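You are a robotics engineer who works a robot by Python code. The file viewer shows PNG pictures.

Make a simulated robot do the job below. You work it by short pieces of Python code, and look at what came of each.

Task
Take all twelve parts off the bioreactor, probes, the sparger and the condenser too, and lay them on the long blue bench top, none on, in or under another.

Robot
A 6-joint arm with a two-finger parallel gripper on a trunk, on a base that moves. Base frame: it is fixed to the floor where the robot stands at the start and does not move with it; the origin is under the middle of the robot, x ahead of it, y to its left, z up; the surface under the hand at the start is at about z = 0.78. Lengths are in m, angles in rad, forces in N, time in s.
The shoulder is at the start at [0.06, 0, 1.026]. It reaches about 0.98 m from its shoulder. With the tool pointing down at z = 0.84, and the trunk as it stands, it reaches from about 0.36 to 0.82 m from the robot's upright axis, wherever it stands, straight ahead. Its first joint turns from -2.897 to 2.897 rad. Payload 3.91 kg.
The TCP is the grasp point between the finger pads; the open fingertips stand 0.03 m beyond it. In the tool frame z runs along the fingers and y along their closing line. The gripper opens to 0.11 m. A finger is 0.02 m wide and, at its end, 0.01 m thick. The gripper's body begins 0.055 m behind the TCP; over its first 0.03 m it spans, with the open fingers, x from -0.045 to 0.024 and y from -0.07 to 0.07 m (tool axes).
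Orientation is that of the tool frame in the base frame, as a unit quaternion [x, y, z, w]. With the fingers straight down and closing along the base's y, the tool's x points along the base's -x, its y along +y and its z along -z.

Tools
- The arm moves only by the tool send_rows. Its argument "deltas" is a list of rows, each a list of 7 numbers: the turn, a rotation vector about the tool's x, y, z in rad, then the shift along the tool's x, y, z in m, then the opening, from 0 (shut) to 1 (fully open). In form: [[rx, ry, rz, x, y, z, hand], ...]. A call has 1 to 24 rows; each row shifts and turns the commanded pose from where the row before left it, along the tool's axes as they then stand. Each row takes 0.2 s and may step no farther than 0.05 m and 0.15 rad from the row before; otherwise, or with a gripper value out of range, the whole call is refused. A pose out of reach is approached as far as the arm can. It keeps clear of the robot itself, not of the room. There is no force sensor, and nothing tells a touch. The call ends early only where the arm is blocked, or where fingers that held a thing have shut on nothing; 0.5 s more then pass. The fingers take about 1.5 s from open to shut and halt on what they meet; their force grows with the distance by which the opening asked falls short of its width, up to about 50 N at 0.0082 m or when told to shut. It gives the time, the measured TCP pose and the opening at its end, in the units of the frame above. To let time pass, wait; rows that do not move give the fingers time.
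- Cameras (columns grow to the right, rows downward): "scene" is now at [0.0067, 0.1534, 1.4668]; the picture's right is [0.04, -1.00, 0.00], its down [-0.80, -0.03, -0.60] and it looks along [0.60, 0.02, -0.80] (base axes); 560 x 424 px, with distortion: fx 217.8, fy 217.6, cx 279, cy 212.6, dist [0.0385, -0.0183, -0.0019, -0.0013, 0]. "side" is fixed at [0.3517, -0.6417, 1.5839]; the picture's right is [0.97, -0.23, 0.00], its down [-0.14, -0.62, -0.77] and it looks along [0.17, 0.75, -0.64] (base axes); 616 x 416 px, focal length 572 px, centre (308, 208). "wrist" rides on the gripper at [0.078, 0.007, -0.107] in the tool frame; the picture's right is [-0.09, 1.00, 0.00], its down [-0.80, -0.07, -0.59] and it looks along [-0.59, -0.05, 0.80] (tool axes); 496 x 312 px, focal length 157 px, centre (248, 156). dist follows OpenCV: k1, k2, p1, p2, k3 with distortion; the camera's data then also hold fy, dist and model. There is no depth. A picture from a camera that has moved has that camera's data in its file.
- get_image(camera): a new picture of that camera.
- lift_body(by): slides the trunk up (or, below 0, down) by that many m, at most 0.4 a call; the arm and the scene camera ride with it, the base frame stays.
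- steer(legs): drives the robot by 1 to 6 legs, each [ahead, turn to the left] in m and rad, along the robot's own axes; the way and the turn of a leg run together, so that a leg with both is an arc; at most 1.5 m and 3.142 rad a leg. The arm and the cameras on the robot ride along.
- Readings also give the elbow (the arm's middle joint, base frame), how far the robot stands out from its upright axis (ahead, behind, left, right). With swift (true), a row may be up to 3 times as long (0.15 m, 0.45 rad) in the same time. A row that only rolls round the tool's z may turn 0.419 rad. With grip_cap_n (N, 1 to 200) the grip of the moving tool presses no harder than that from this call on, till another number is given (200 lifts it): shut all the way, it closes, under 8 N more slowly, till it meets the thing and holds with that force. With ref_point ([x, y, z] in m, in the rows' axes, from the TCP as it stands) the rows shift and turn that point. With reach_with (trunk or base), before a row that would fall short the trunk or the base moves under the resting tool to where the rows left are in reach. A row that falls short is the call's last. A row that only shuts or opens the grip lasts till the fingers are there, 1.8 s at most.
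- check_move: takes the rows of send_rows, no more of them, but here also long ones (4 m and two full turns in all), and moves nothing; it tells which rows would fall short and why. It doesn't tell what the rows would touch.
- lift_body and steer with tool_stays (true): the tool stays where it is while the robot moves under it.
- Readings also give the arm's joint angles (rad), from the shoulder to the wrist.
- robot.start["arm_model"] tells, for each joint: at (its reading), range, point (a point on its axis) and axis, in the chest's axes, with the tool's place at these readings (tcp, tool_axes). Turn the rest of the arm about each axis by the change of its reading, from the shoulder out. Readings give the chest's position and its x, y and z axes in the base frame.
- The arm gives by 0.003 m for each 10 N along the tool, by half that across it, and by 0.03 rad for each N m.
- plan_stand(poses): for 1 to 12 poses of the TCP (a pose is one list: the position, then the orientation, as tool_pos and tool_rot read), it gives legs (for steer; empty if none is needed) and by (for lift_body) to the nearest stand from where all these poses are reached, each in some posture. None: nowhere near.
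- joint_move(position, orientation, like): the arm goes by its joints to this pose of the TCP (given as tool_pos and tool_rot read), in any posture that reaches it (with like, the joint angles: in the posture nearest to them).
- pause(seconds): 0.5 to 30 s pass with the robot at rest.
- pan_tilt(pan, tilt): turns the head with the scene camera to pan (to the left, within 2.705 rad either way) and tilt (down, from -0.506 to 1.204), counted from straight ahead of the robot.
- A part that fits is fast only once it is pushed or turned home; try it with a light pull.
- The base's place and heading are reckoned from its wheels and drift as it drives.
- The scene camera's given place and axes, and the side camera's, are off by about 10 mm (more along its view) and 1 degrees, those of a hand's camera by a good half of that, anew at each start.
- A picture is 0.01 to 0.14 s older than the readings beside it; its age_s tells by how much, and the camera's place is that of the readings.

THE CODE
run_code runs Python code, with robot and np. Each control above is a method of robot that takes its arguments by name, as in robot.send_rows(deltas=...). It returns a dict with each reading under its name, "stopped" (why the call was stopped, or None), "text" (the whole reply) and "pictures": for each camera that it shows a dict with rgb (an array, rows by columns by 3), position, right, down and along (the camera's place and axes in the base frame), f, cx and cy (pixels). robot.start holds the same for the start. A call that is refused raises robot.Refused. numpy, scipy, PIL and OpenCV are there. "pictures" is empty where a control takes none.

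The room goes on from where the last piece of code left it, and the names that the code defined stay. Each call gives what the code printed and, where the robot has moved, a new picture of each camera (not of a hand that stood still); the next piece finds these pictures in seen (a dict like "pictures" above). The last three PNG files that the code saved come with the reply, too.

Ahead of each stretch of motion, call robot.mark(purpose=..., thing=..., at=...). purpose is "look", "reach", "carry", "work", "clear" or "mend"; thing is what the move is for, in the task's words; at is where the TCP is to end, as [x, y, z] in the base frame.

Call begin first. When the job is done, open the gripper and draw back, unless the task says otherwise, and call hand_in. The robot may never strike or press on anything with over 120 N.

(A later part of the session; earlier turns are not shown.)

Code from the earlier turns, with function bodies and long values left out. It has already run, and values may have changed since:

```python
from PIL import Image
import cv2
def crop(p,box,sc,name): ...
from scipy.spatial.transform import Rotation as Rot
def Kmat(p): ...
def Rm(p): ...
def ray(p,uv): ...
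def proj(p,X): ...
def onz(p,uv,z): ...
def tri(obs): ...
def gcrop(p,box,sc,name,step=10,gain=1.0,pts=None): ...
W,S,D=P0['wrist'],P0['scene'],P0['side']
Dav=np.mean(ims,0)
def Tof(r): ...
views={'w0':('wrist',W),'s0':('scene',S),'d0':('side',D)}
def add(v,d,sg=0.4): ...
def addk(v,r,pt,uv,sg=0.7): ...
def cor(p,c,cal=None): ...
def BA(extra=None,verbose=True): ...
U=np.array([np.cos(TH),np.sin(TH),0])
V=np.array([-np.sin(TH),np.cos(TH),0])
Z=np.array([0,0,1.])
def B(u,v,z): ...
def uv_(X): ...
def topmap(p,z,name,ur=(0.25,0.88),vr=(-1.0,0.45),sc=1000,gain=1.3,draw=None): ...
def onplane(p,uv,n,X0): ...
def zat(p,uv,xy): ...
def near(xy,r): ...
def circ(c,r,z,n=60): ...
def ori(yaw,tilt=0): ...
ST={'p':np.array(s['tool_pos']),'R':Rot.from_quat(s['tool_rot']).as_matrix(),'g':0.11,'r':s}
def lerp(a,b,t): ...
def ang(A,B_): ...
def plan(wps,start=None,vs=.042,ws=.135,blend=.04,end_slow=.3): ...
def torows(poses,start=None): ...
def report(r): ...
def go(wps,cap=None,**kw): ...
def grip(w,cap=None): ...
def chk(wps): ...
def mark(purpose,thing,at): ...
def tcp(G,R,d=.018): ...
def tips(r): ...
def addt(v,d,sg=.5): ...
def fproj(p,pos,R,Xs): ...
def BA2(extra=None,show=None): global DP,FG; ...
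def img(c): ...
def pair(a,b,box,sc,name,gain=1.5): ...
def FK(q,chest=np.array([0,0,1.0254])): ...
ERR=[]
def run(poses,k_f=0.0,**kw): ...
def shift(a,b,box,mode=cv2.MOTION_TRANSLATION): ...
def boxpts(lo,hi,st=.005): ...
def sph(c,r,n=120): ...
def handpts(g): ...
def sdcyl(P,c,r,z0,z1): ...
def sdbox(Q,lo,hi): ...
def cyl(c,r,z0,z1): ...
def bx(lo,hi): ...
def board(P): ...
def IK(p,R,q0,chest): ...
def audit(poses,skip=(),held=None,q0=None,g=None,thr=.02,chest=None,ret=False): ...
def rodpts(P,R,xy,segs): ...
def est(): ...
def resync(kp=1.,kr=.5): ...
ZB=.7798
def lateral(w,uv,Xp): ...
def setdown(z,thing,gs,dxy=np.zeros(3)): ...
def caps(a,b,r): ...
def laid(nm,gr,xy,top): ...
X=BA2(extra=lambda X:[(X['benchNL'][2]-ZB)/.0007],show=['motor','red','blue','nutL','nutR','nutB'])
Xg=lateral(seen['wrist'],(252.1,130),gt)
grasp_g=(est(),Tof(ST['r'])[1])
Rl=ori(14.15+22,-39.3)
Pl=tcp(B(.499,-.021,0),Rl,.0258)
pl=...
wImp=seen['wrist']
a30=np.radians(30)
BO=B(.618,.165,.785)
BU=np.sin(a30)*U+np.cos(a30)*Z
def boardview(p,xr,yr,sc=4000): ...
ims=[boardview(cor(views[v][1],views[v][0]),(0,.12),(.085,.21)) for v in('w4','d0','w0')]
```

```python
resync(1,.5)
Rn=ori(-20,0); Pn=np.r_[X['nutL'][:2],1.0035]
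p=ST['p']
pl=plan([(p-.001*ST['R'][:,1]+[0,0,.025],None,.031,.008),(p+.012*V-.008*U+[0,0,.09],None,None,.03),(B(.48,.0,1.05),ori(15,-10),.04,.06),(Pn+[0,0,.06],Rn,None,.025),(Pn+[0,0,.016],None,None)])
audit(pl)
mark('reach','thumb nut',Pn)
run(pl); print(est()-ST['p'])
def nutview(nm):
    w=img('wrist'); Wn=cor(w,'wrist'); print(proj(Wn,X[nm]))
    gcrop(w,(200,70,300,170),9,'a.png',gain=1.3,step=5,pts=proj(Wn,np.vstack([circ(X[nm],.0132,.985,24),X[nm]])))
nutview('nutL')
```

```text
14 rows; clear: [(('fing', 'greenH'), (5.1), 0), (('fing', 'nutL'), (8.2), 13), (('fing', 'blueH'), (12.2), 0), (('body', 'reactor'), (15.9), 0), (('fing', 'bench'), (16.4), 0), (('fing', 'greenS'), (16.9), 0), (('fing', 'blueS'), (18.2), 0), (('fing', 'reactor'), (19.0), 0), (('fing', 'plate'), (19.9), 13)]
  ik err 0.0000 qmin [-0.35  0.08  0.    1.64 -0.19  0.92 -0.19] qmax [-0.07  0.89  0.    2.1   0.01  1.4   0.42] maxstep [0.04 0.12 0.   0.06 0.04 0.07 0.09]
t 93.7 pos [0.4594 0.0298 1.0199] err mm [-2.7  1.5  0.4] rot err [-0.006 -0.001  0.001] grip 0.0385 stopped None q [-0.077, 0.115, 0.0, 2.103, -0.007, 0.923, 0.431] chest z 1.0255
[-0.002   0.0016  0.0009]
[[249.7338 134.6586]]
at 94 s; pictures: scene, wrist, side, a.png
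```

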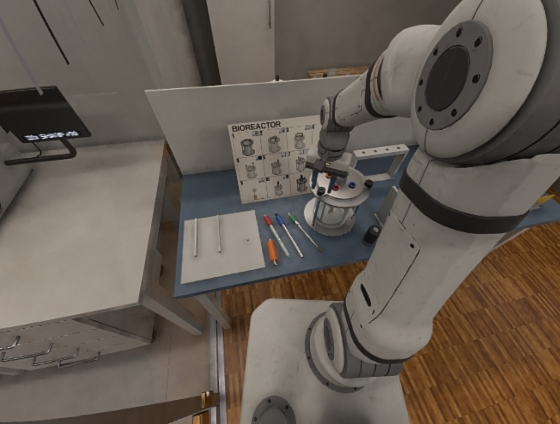

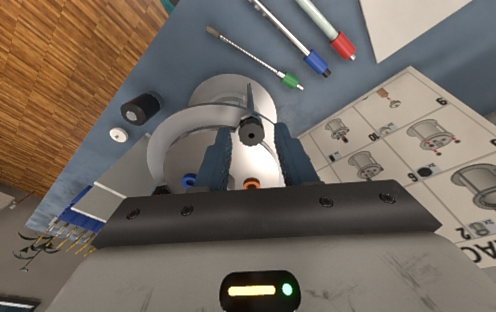

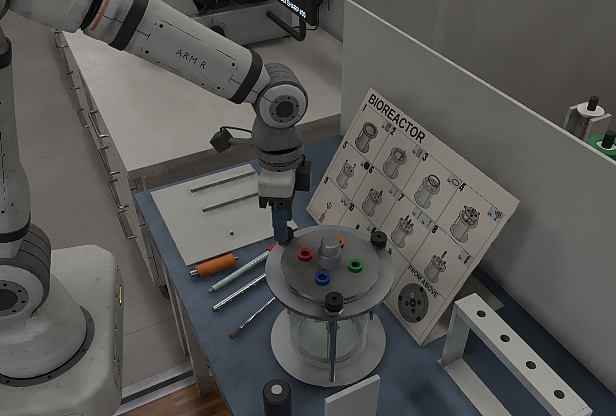

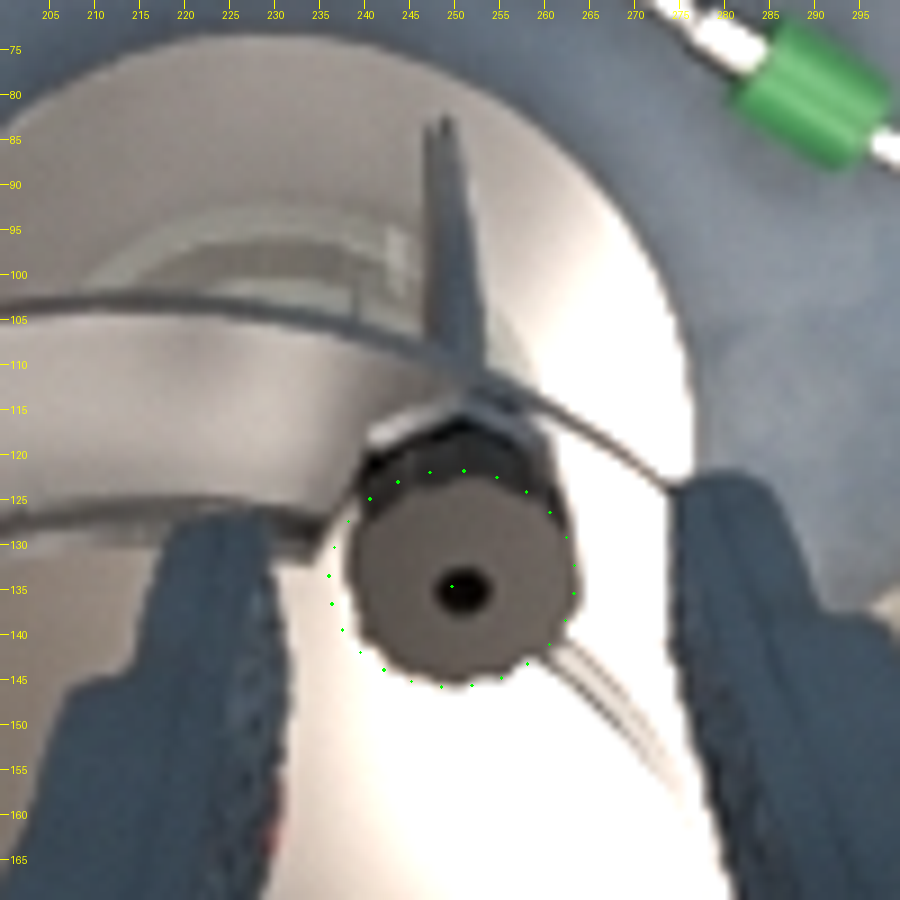

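```python
Xn=onz(cor(seen['wrist'],'wrist'),(250.8,135.2),.9853); print(Xn-X['nutL'])
ST['p']=.5*(Tof(ST['r'])[0]+est()); ST['R']=Rot.from_rotvec(.5*ERR[-1][3:]).as_matrix()@ST['R']
Pn=np.r_[Xn[:2],1.0035]
go([(Pn,Rn,.036)],vs=.012)
grip(0,cap=14); grasp_n=(est(),Tof(ST['r'])[1])
b={c:img(c) for c in('side','wrist')}
mark('work','thumb nut',ST['p']+[0,0,.005])
go([(ST['p']+[0,0,.005],None,None)],vs=.004); print(est()-grasp_n[0])
print(shift(b['side'],img('side'),(290,335,385,385)))
w=img('wrist'); print(shift(b['wrist'],w,(244,138,260,155)))
pair(b['wrist'],w,(200,80,300,180),7,'b.png',1.4)
pair(b['side'],img('side'),(255,205,325,285),9,'a.png',1.8)
```

```text
[ 0.001   0.0007 -0.0001]
t 95.1 pos [0.4668 0.0274 1.0018] err mm [ 3.7 -1.5 -1.7] rot err [ 0.002  0.002 -0.001] grip 0.0355 stopped None q [-0.066, 0.152, 0.0, 2.112, 0.003, 0.876, 0.414] chest z 1.0255
t 96.4 pos [0.4657 0.0262 1.0029] err mm [ 2.6 -2.7 -0.6] rot err [-0.001  0.004  0.001] grip 0.025 stopped None q [-0.066, 0.154, 0.0, 2.112, 0.0, 0.878, 0.415] chest z 1.0255
t 97.3 pos [0.4657 0.0265 1.0028] err mm [ 2.6 -2.4 -5.7] rot err [-0.001  0.006  0.003] grip 0.0252 stopped None q [-0.066, 0.15, 0.0, 2.112, -0.002, 0.883, 0.414] chest z 1.0253
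[-0.0005 -0.      0.0007]
(array([ 0., -0.]), 0.996)
(array([-0.15, -0.73]), 0.995)
at 97 s; pictures: scene, wrist, side, b.png, a.png
```

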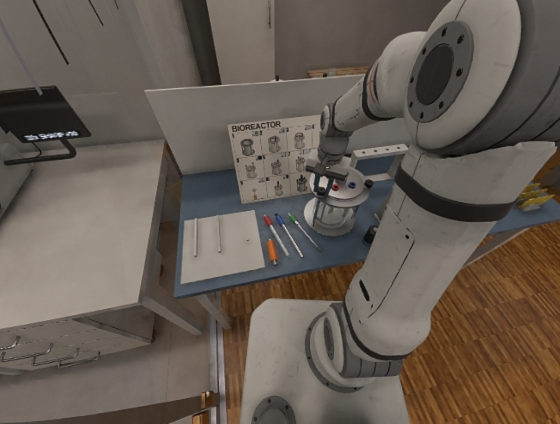

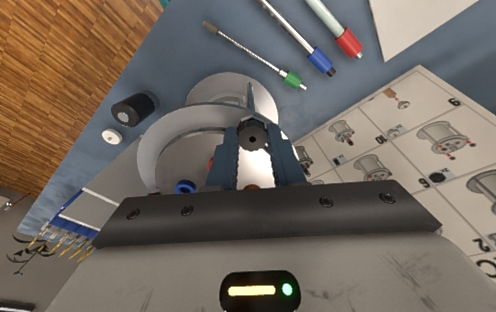

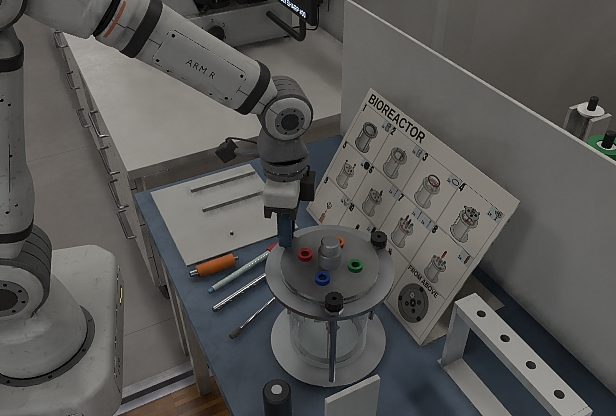

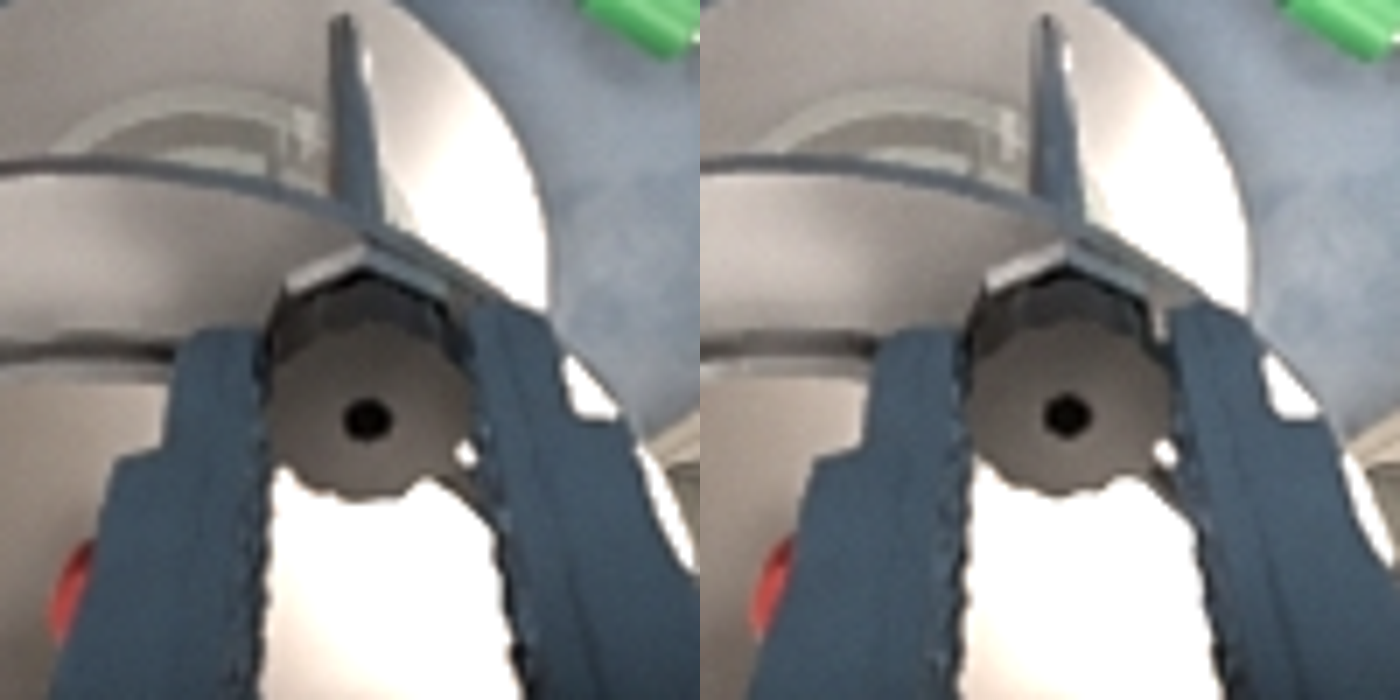

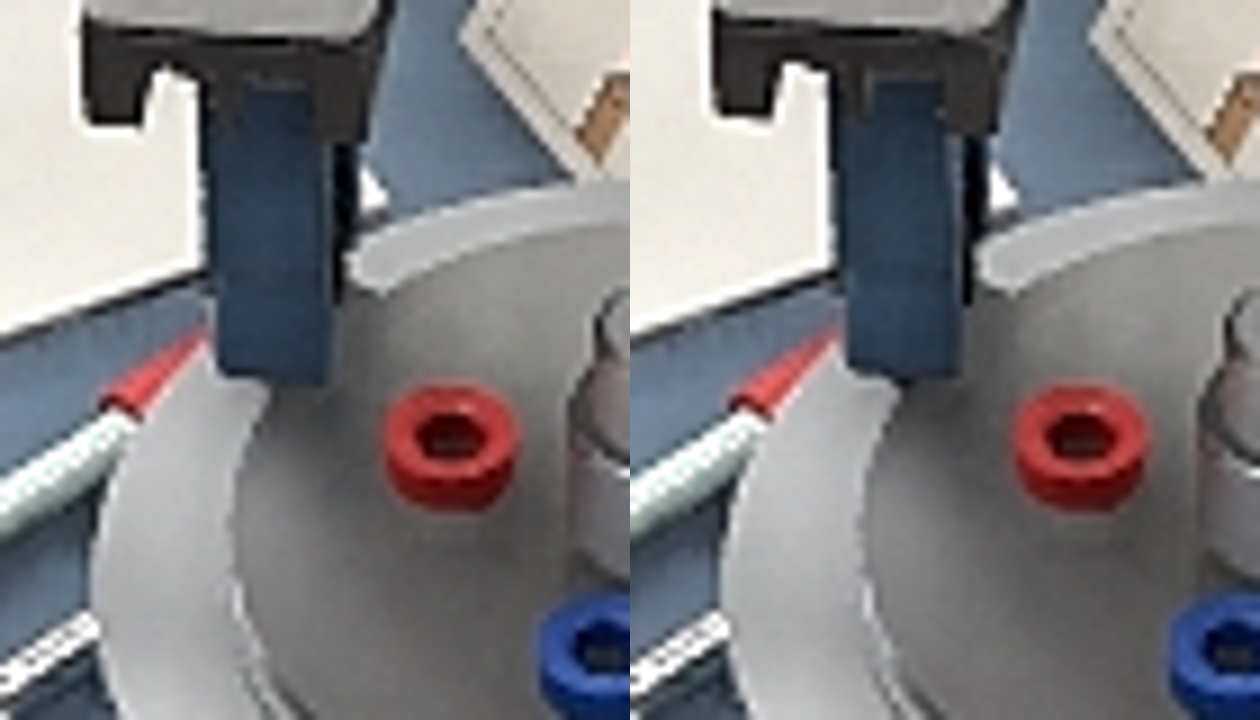

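```python
tp,tR=Tof(ST['r']); Xn=onz(cor(seen['wrist'],'wrist'),(252.3,139.2),.9853); off=tR.T@(Xn-tp); print('nut in tool',off)
def turn(deg,dz,off,dz0=0,step=.3):
    n=int(np.ceil(abs(np.radians(deg))/step))+1; w=np.ones(n); w[0]=w[-1]=.5; fr=np.cumsum(w)/w.sum()
    c=ST['p']+ST['R']@np.r_[off[:2],0]; out=[]
    for f in fr:
        M=Rot.from_euler('z',deg*f,degrees=True).as_matrix(); out.append((c+M@(ST['p']-c)+[0,0,dz0+dz*f],M@ST['R'],ST['g']))
    return out
b={c:seen[c] for c in('side','wrist')}
mark('work','thumb nut',ST['p'])
run(turn(100,.0015,off*.7,dz0=-.0035),grip_cap_n=22); print(est()-grasp_n[0])
print(shift(b['side'],img('side'),(290,335,385,385)))
w=img('wrist')
pair(b['wrist'],w,(200,80,300,180),7,'b.png',1.4)
pair(b['side'],img('side'),(255,205,325,285),9,'a.png',1.8)
```

```text
nut in tool [0.0031 0.0011 0.0175]
t 99.1 pos [0.4633 0.0284 1.0043] err mm [ 0.8 -4.  -2.2] rot err [0.    0.    0.003] grip 0.0235 stopped None q [-0.073, 0.147, 0.0, 2.115, -0.002, 0.881, -1.323] chest z 1.0262
[-0.0021  0.0023  0.002 ]
(array([-0.02, -0.01]), 0.996)
at 99 s; pictures: scene, wrist, side, b.png, a.png
```

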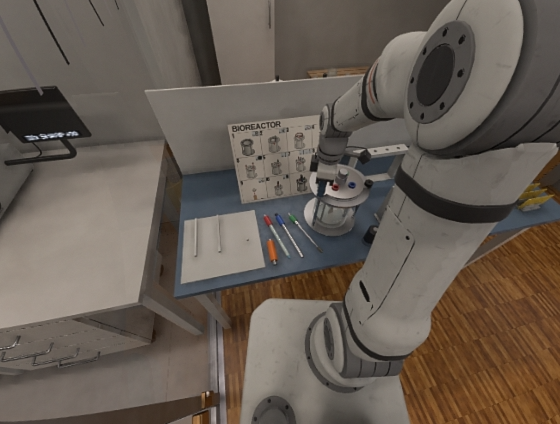

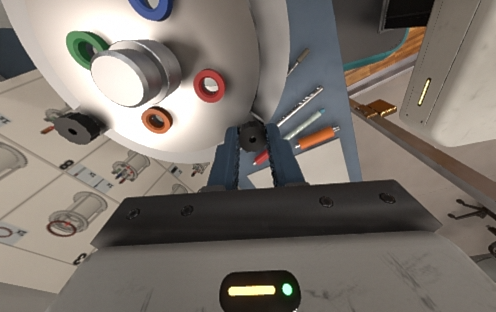

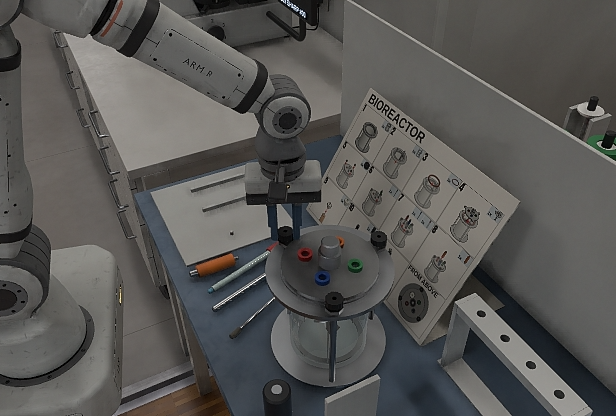

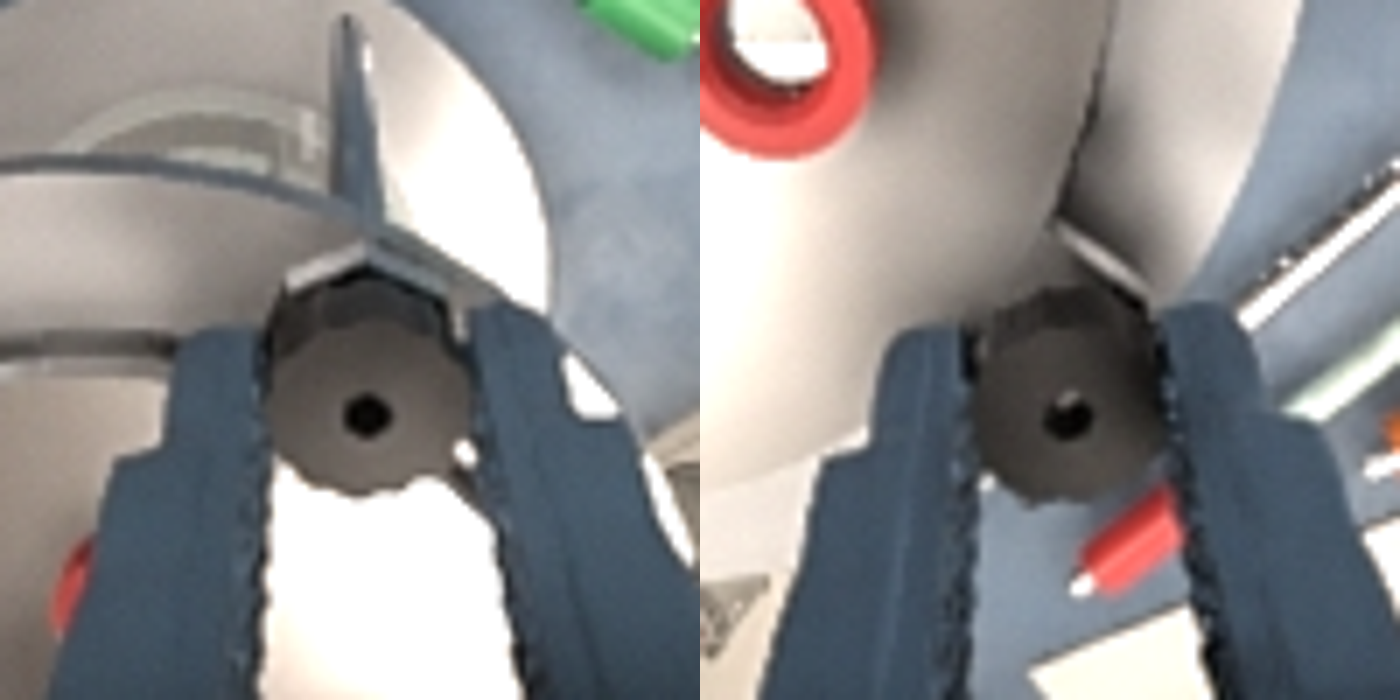

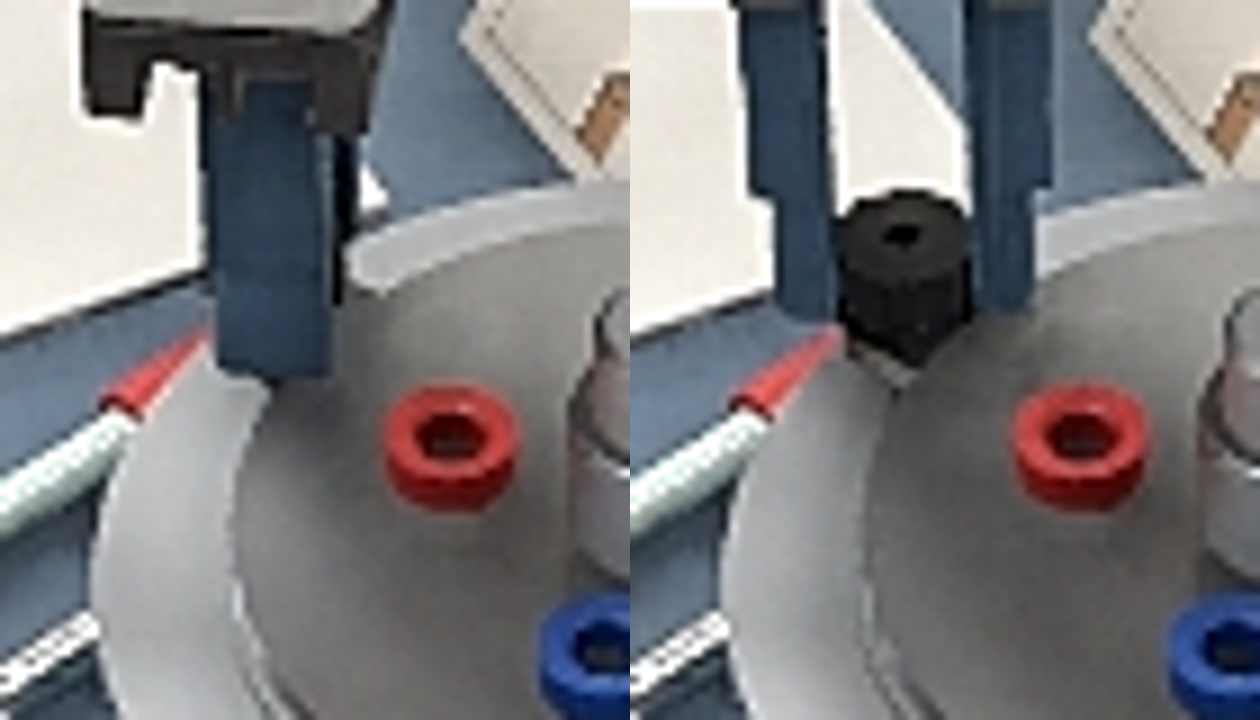

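```python
b={c:seen[c] for c in('side','wrist')}
pl=turn(80,.0015,off*.7); pl=[(p+np.array([0,-.001,0])*(i+1)/len(pl),R,g) for i,(p,R,g) in enumerate(pl)]
run(pl); print(est()-grasp_n[0])
print(shift(b['side'],img('side'),(290,335,385,385)))
w=img('wrist')
pair(b['wrist'],w,(225,110,280,165),12,'b.png',1.8)
pair(b['side'],img('side'),(255,205,325,285),9,'a.png',1.8)
```

```text
t 100.7 pos [0.4623 0.0286 1.005 ] err mm [ 2.7 -2.3 -3. ] rot err [-0.004  0.001 -0.005] grip 0.0235 stopped None q [-0.072, 0.141, 0.0, 2.121, -0.003, 0.881, -2.717] chest z 1.0262
[-0.0038  0.002   0.0026]
(array([ 0.01, -0.01]), 0.997)
at 101 s; pictures: scene, wrist, side, b.png, a.png
```

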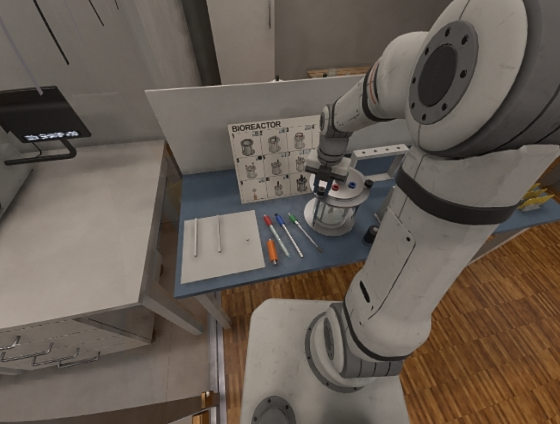

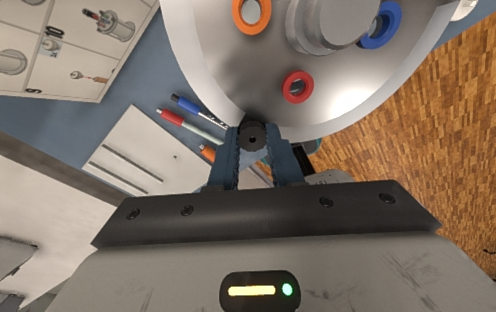

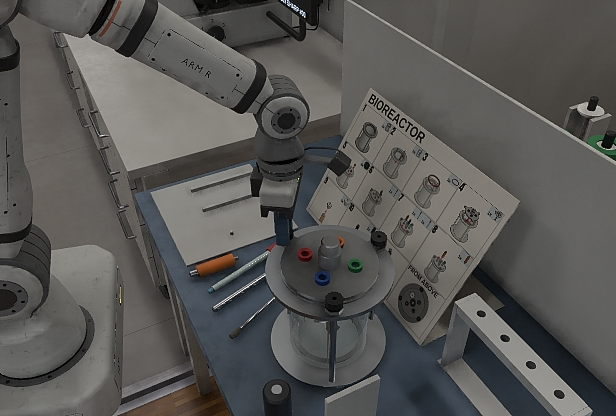

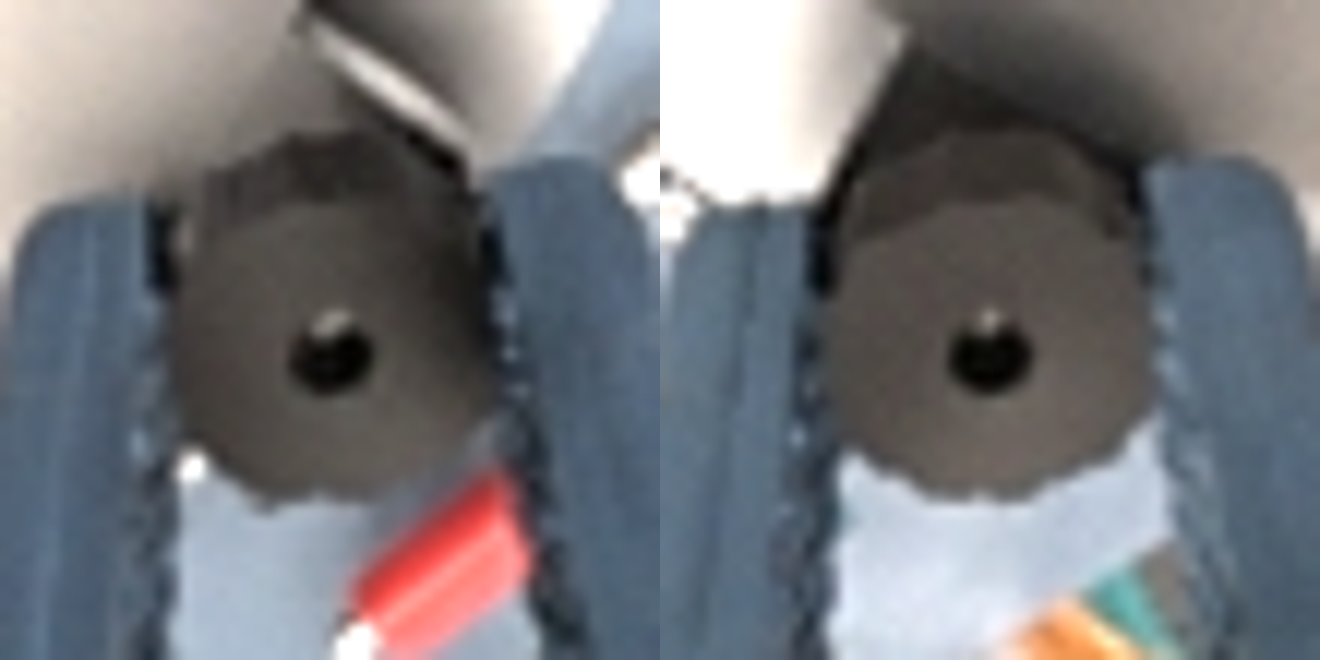

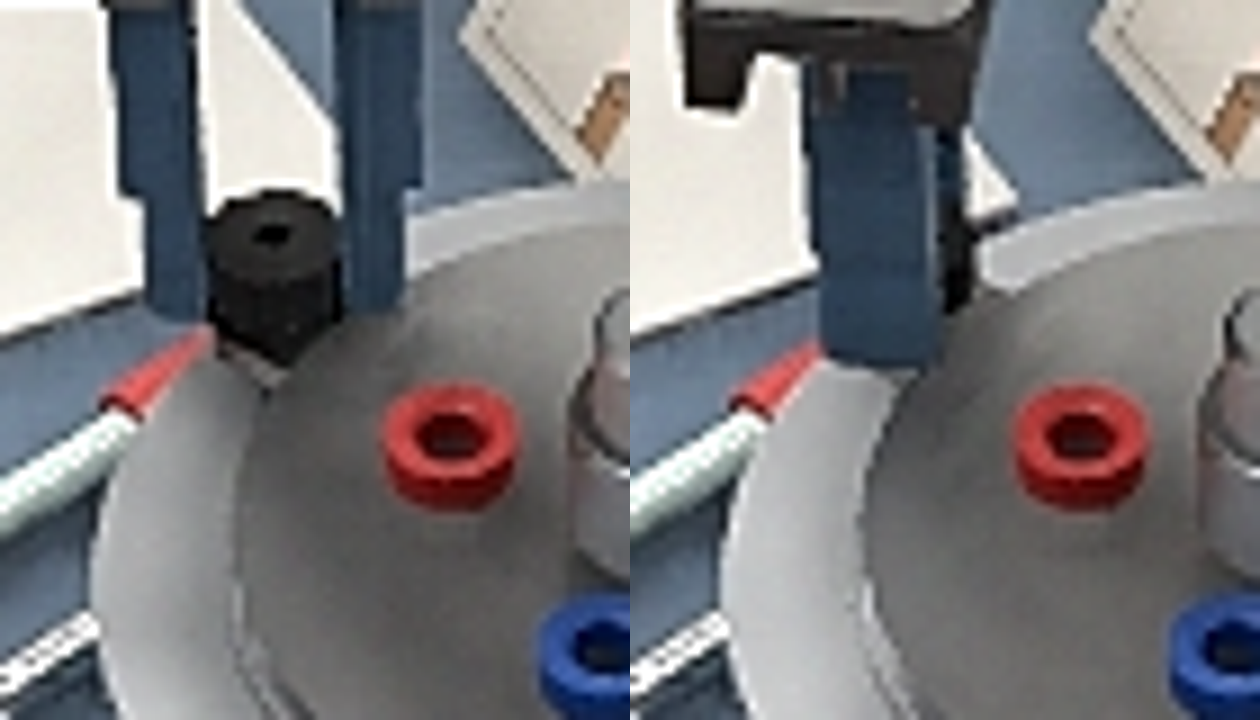

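```python
b={c:seen[c] for c in('side','wrist')}; e0=est()
go([(ST['p']+[0,0,.003],None,None)],vs=.004); print(est()-e0)
w=img('wrist'); print(shift(b['wrist'],w,(244,130,260,148)),shift(b['wrist'],w,(278,68,318,108)))
```

```text
t 101.3 pos [0.4623 0.0286 1.0051] err mm [ 2.7 -2.3 -5.9] rot err [-0.002  0.002 -0.005] grip 0.0235 stopped None q [-0.072, 0.14, 0.0, 2.122, -0.005, 0.883, -2.716] chest z 1.0254
[-0.0004 -0.0002 -0.0003]
(array([-0.03, -0.07]), 0.992) (array([0.02, 0.04]), 0.999)
at 101 s; pictures: scene, wrist, side
```

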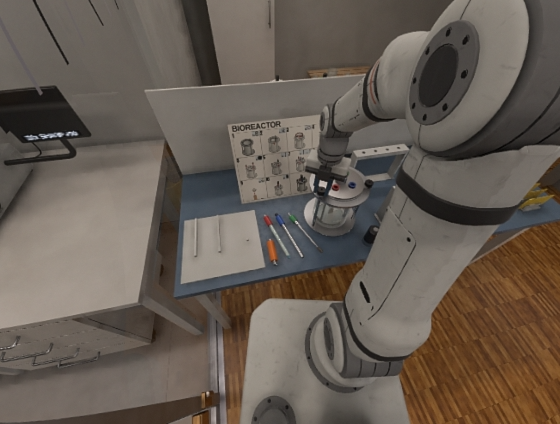

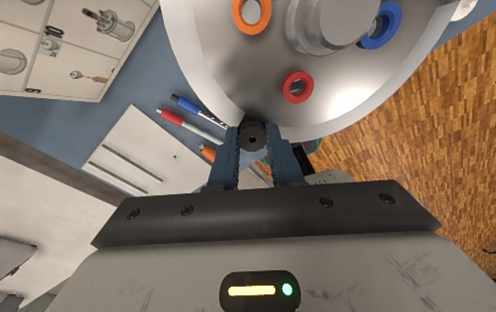

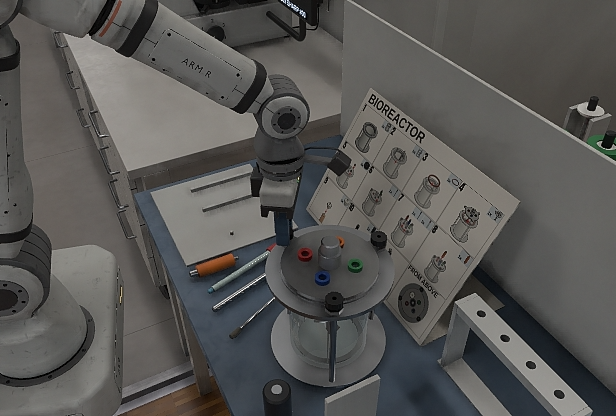

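```python
ST['p']=ST['p']+[.0025,-.0024,-.0007]
cN=np.array([.4638,.0273])
def spin(p1,deg,g,step=.4):
    n=int(np.ceil(abs(np.radians(deg))/step))+1; w=np.ones(n); w[0]=w[-1]=.5; fr=np.cumsum(w)/w.sum()
    return [(np.array(p1,float),Rot.from_euler('z',deg*f,degrees=True).as_matrix()@ST['R'],g) for f in fr]
p1=np.r_[cN,1.0042]
pl=[(np.r_[ST['p'][:2],1.005],ST['R'],0),(np.r_[ST['p'][:2],1.005],ST['R'],.036),(p1,ST['R'],.036)]+spin(p1,-300,.036)
mark('work','thumb nut',p1)
run(pl)
w=img('wrist'); d=img('side')
pair(seen['wrist'],w,(225,110,280,165),12,'b.png',1.8)
pair(D,d,(265,215,305,255),14,'a.png',2.2)
```

```text
t 105.5 pos [0.4651 0.0292 1.0016] err mm [ 1.3  1.9 -2.6] rot err [-0.003  0.001 -0.004] grip 0.0362 stopped None q [-0.07, 0.15, 0.0, 2.115, -0.002, 0.876, 2.52] chest z 1.026
at 106 s; pictures: scene, wrist, side, b.png, a.png
```

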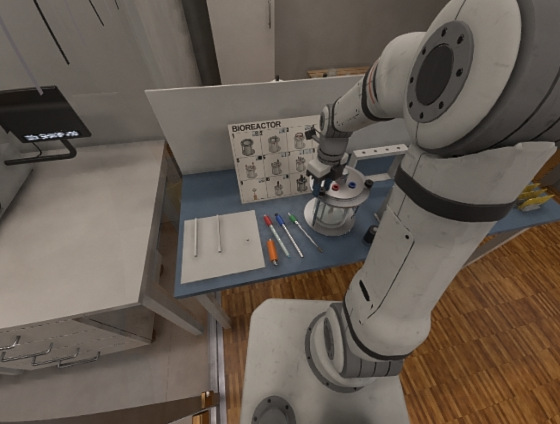

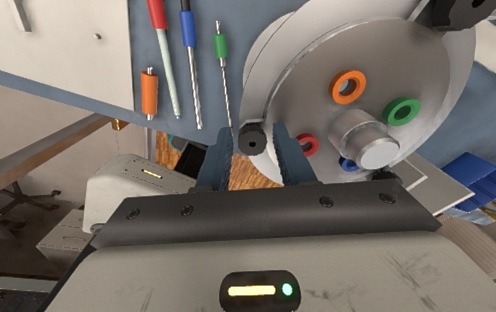

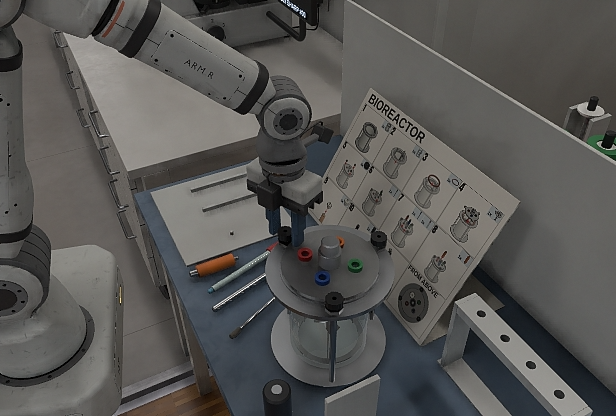

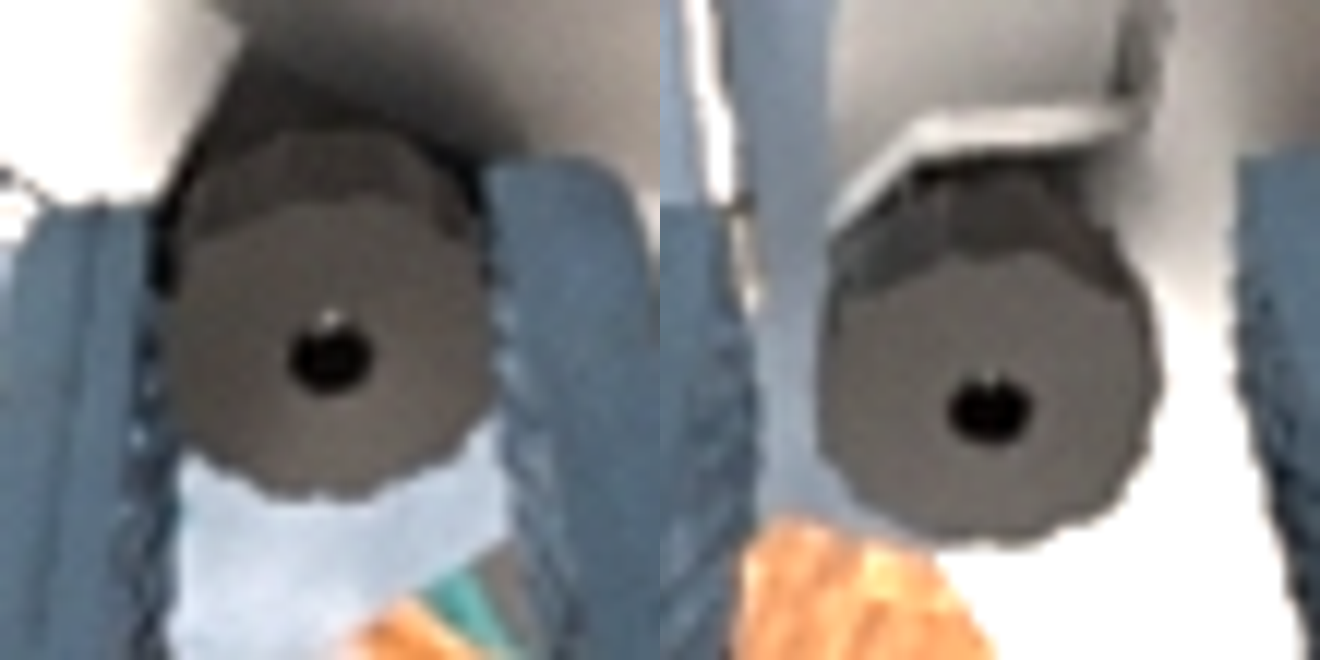

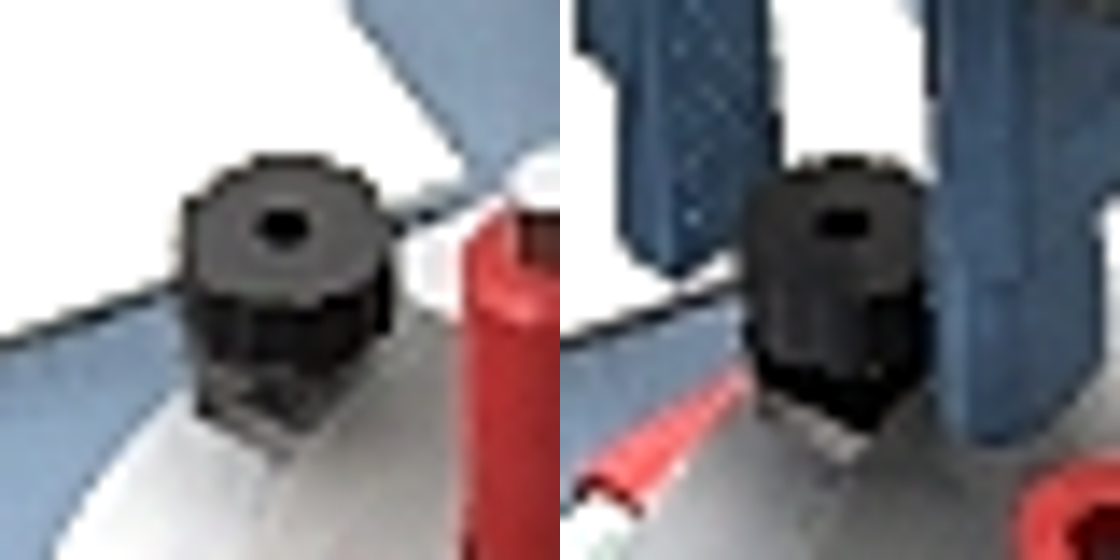

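```python
def dot(p,uv,r=3.2):
    a=p['rgb'].astype(float).mean(2) if isinstance(p,dict) else p.mean(2); u,v=uv
    for it in range(4):
        yy,xx=np.mgrid[int(v)-7:int(v)+9,int(u)-7:int(u)+9]; rr=np.hypot(xx-u,(yy-v)*1.2); A=a[yy,xx]
        bg=np.median(A[(rr>r)&(rr<r+1.6)]); wt=np.clip(.8*bg-A,0,None)*(rr<=r); u,v=(wt*xx).sum()/wt.sum(),(wt*yy).sum()/wt.sum()
    return np.array([u,v])
def avg(c,n=5): return np.mean([img(c)['rgb'].astype(float) for i in range(n)],0)
print('orig',dot(Dav,(284.6,230.6)),'now',dot(avg('side'),(284.6,230.6)))
wA=avg('wrist')
grip(0,cap=25); e0=est(); wB=avg('wrist')
run(turn(210,.002,np.zeros(3),dz0=.002,step=.35)); print(est()-e0)
wC=avg('wrist'); d=avg('side'); print('now',dot(d,(284.6,230)))
def strip(ims,box,sc,name,gain=1.5):
    Image.fromarray(np.hstack([cv2.resize(np.clip(a[box[1]:box[3],box[0]:box[2]]*gain,0,255).astype(np.uint8),None,fx=sc,fy=sc,interpolation=cv2.INTER_CUBIC) for a in ims])).save(name)
strip([wA,wB,wC],(232,115,274,163),12,'b.png',1.8); strip([Dav,d],(265,215,305,255),14,'a.png',2.2)
```

```text
orig [284.8014 230.7208] now [284.7665 230.5146]
t 106.8 pos [0.4637 0.0284 1.0044] err mm [-0.1  1.1  0.2] rot err [-0.003  0.001 -0.004] grip 0.0248 stopped None q [-0.07, 0.148, 0.0, 2.115, 0.0, 0.878, 2.519] chest z 1.026
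Traceback (most recent call last):
  File "code52", line 12, in <module>
    run(turn(210,.002,np.zeros(3),dz0=.002,step=.35)); print(est()-e0)
    ~~~^^^^^^^^^^^^^^^^^^^^^^^^^^^^^^^^^^^^^^^^^^^^^^
  File "code15", line 6, in run
    ch=poses[i:i+k]; r=robot.send_rows(deltas=torows(ch),**kw)
                       ~~~~~~~~~~~~~~~^^^^^^^^^^^^^^^^^^^^^^^^
Refused: row 1 steps farther than a row can; nothing moved
at 107 s; pictures: scene, wrist, side
```

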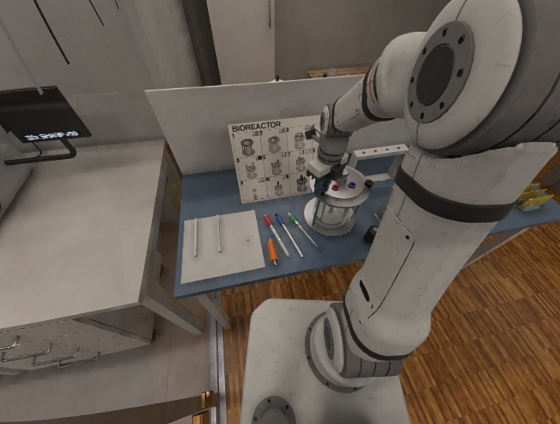

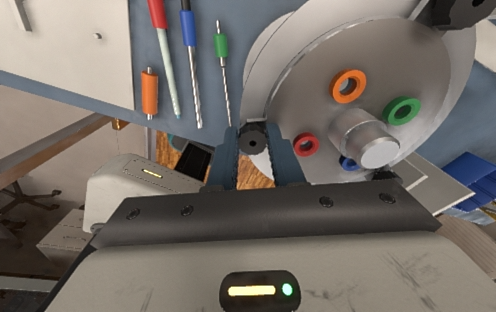

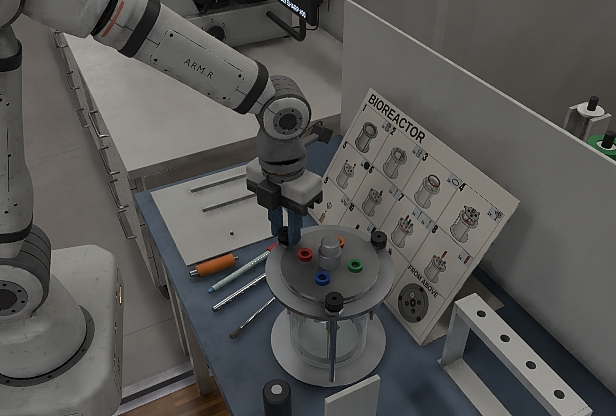

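```python
def turn(deg,dz,off=np.zeros(3),dz0=0,step=.36):
    a=abs(np.radians(deg)); n=int(np.ceil((a-.28)/step)); w=np.r_[.14,[(a-.28)/n]*n,.14]; fr=np.cumsum(w)/w.sum()
    o=np.r_[off[:2],0]; out=[]
    for f in fr:
        R=ST['R']@Rot.from_euler('z',-deg*f,degrees=True).as_matrix(); out.append((ST['p']+ST['R']@o-R@o+[0,0,dz0+dz*f],R,ST['g']))
    return out
def strip(ims,box,sc,name,gain=1.5):
    Image.fromarray(np.hstack([cv2.resize(np.clip(a[box[1]:box[3],box[0]:box[2]]*gain,0,255).astype(np.uint8),None,fx=sc,fy=sc,interpolation=cv2.INTER_CUBIC) for a in ims])).save(name)
run(turn(210,.001,dz0=.003)); print(est()-e0)
wC=avg('wrist'); d=avg('side'); print('now',dot(d,(284.6,230)))
strip([wA,wB,wC],(232,115,274,163),12,'b.png',1.8); strip([Dav,d],(265,215,305,255),14,'a.png',2.2)
```

```text
t 109.6 pos [0.4627 0.0265 1.0052] err mm [-1.1 -0.8 -3. ] rot err [-0.005  0.004 -0.002] grip 0.0247 stopped None q [-0.068, 0.143, 0.0, 2.119, -0.005, 0.881, -1.15] chest z 1.026
[-0.0015 -0.0018  0.0008]
now [284.9108 230.4926]
at 110 s; pictures: scene, wrist, side, b.png, a.png
```

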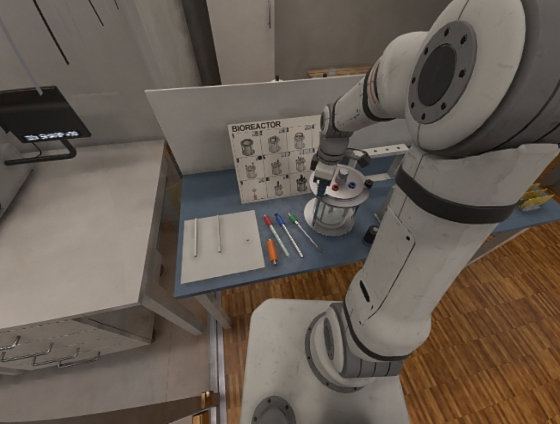

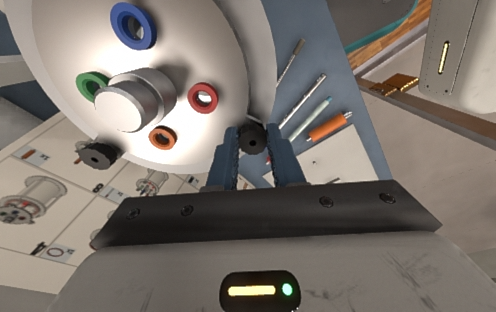

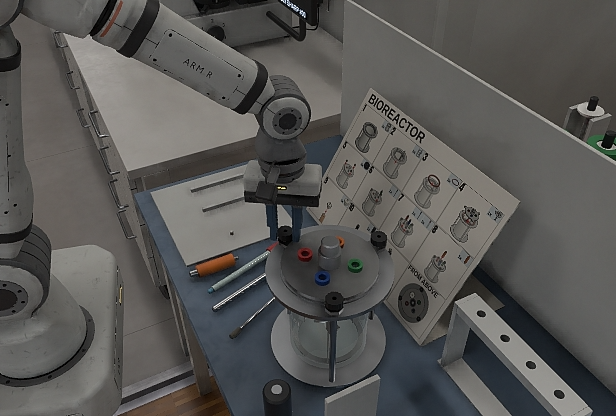

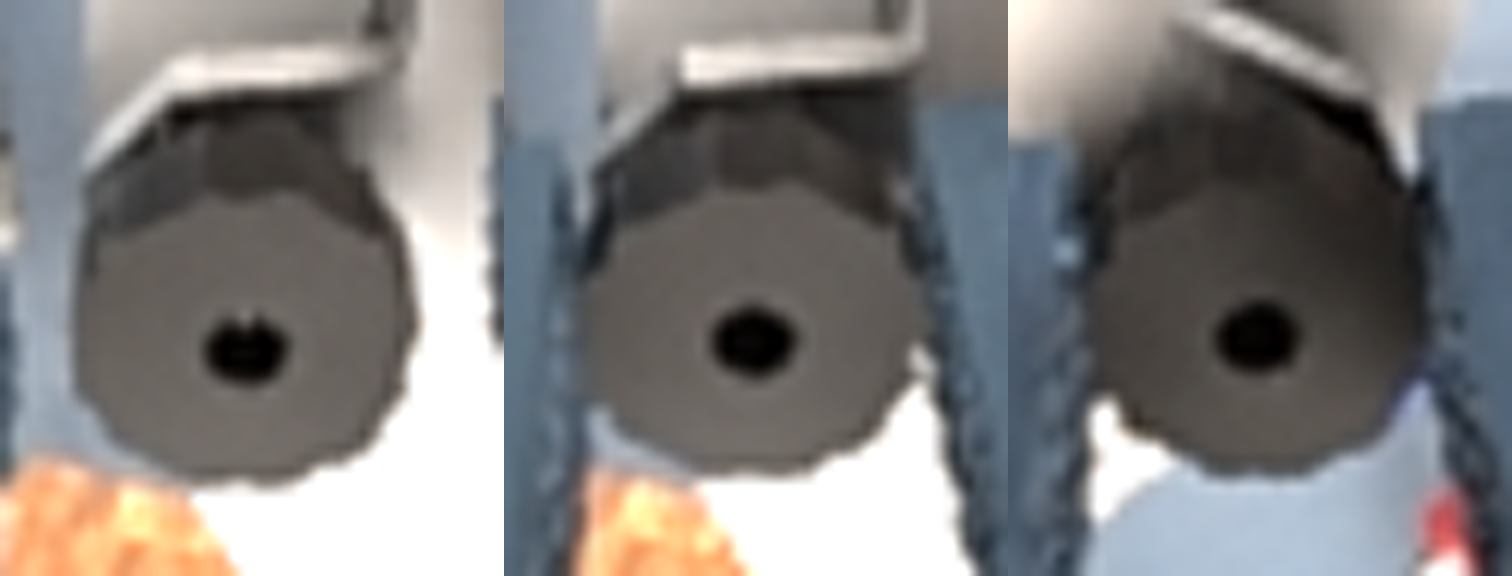

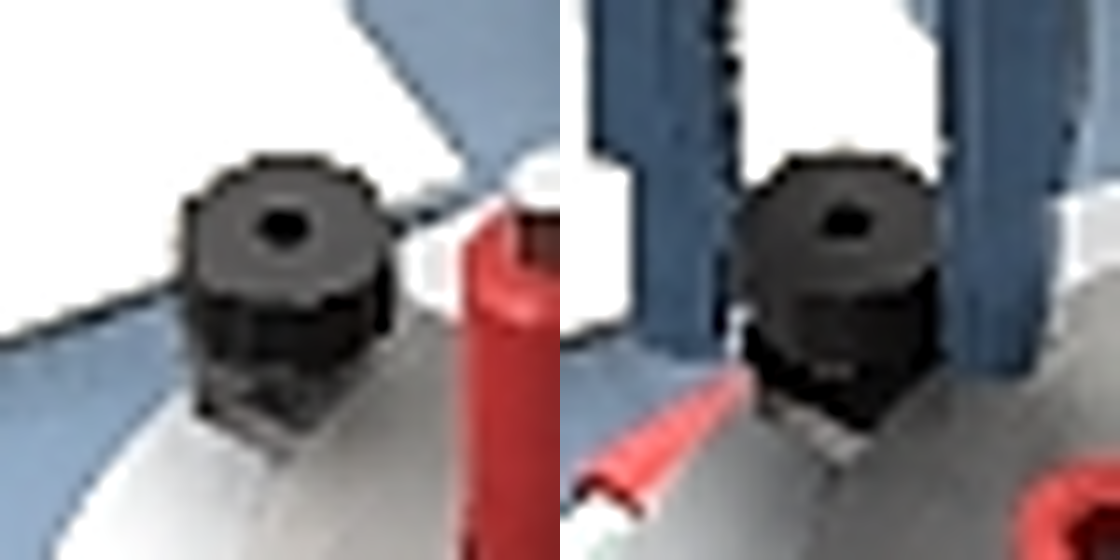

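```python
run(turn(100,.003)); print(est()-e0)
wD=avg('wrist'); d=avg('side'); print(shift(D,img('side'),(290,335,385,385)))
strip([wB,wC,wD],(232,105,274,163),12,'b.png',1.8); strip([Dav,d],(265,205,305,255),14,'a.png',2.2)
```

```text
t 111.3 pos [0.4647 0.0271 1.0047] err mm [ 0.9 -0.2 -6.5] rot err [-0.002  0.002  0.004] grip 0.0247 stopped None q [-0.07, 0.145, 0.0, 2.114, -0.003, 0.885, -2.901] chest z 1.0256
[ 0.     -0.0009  0.0007]
(array([-0.02, -0.04]), 0.968)
at 111 s; pictures: scene, wrist, side, b.png, a.png
```

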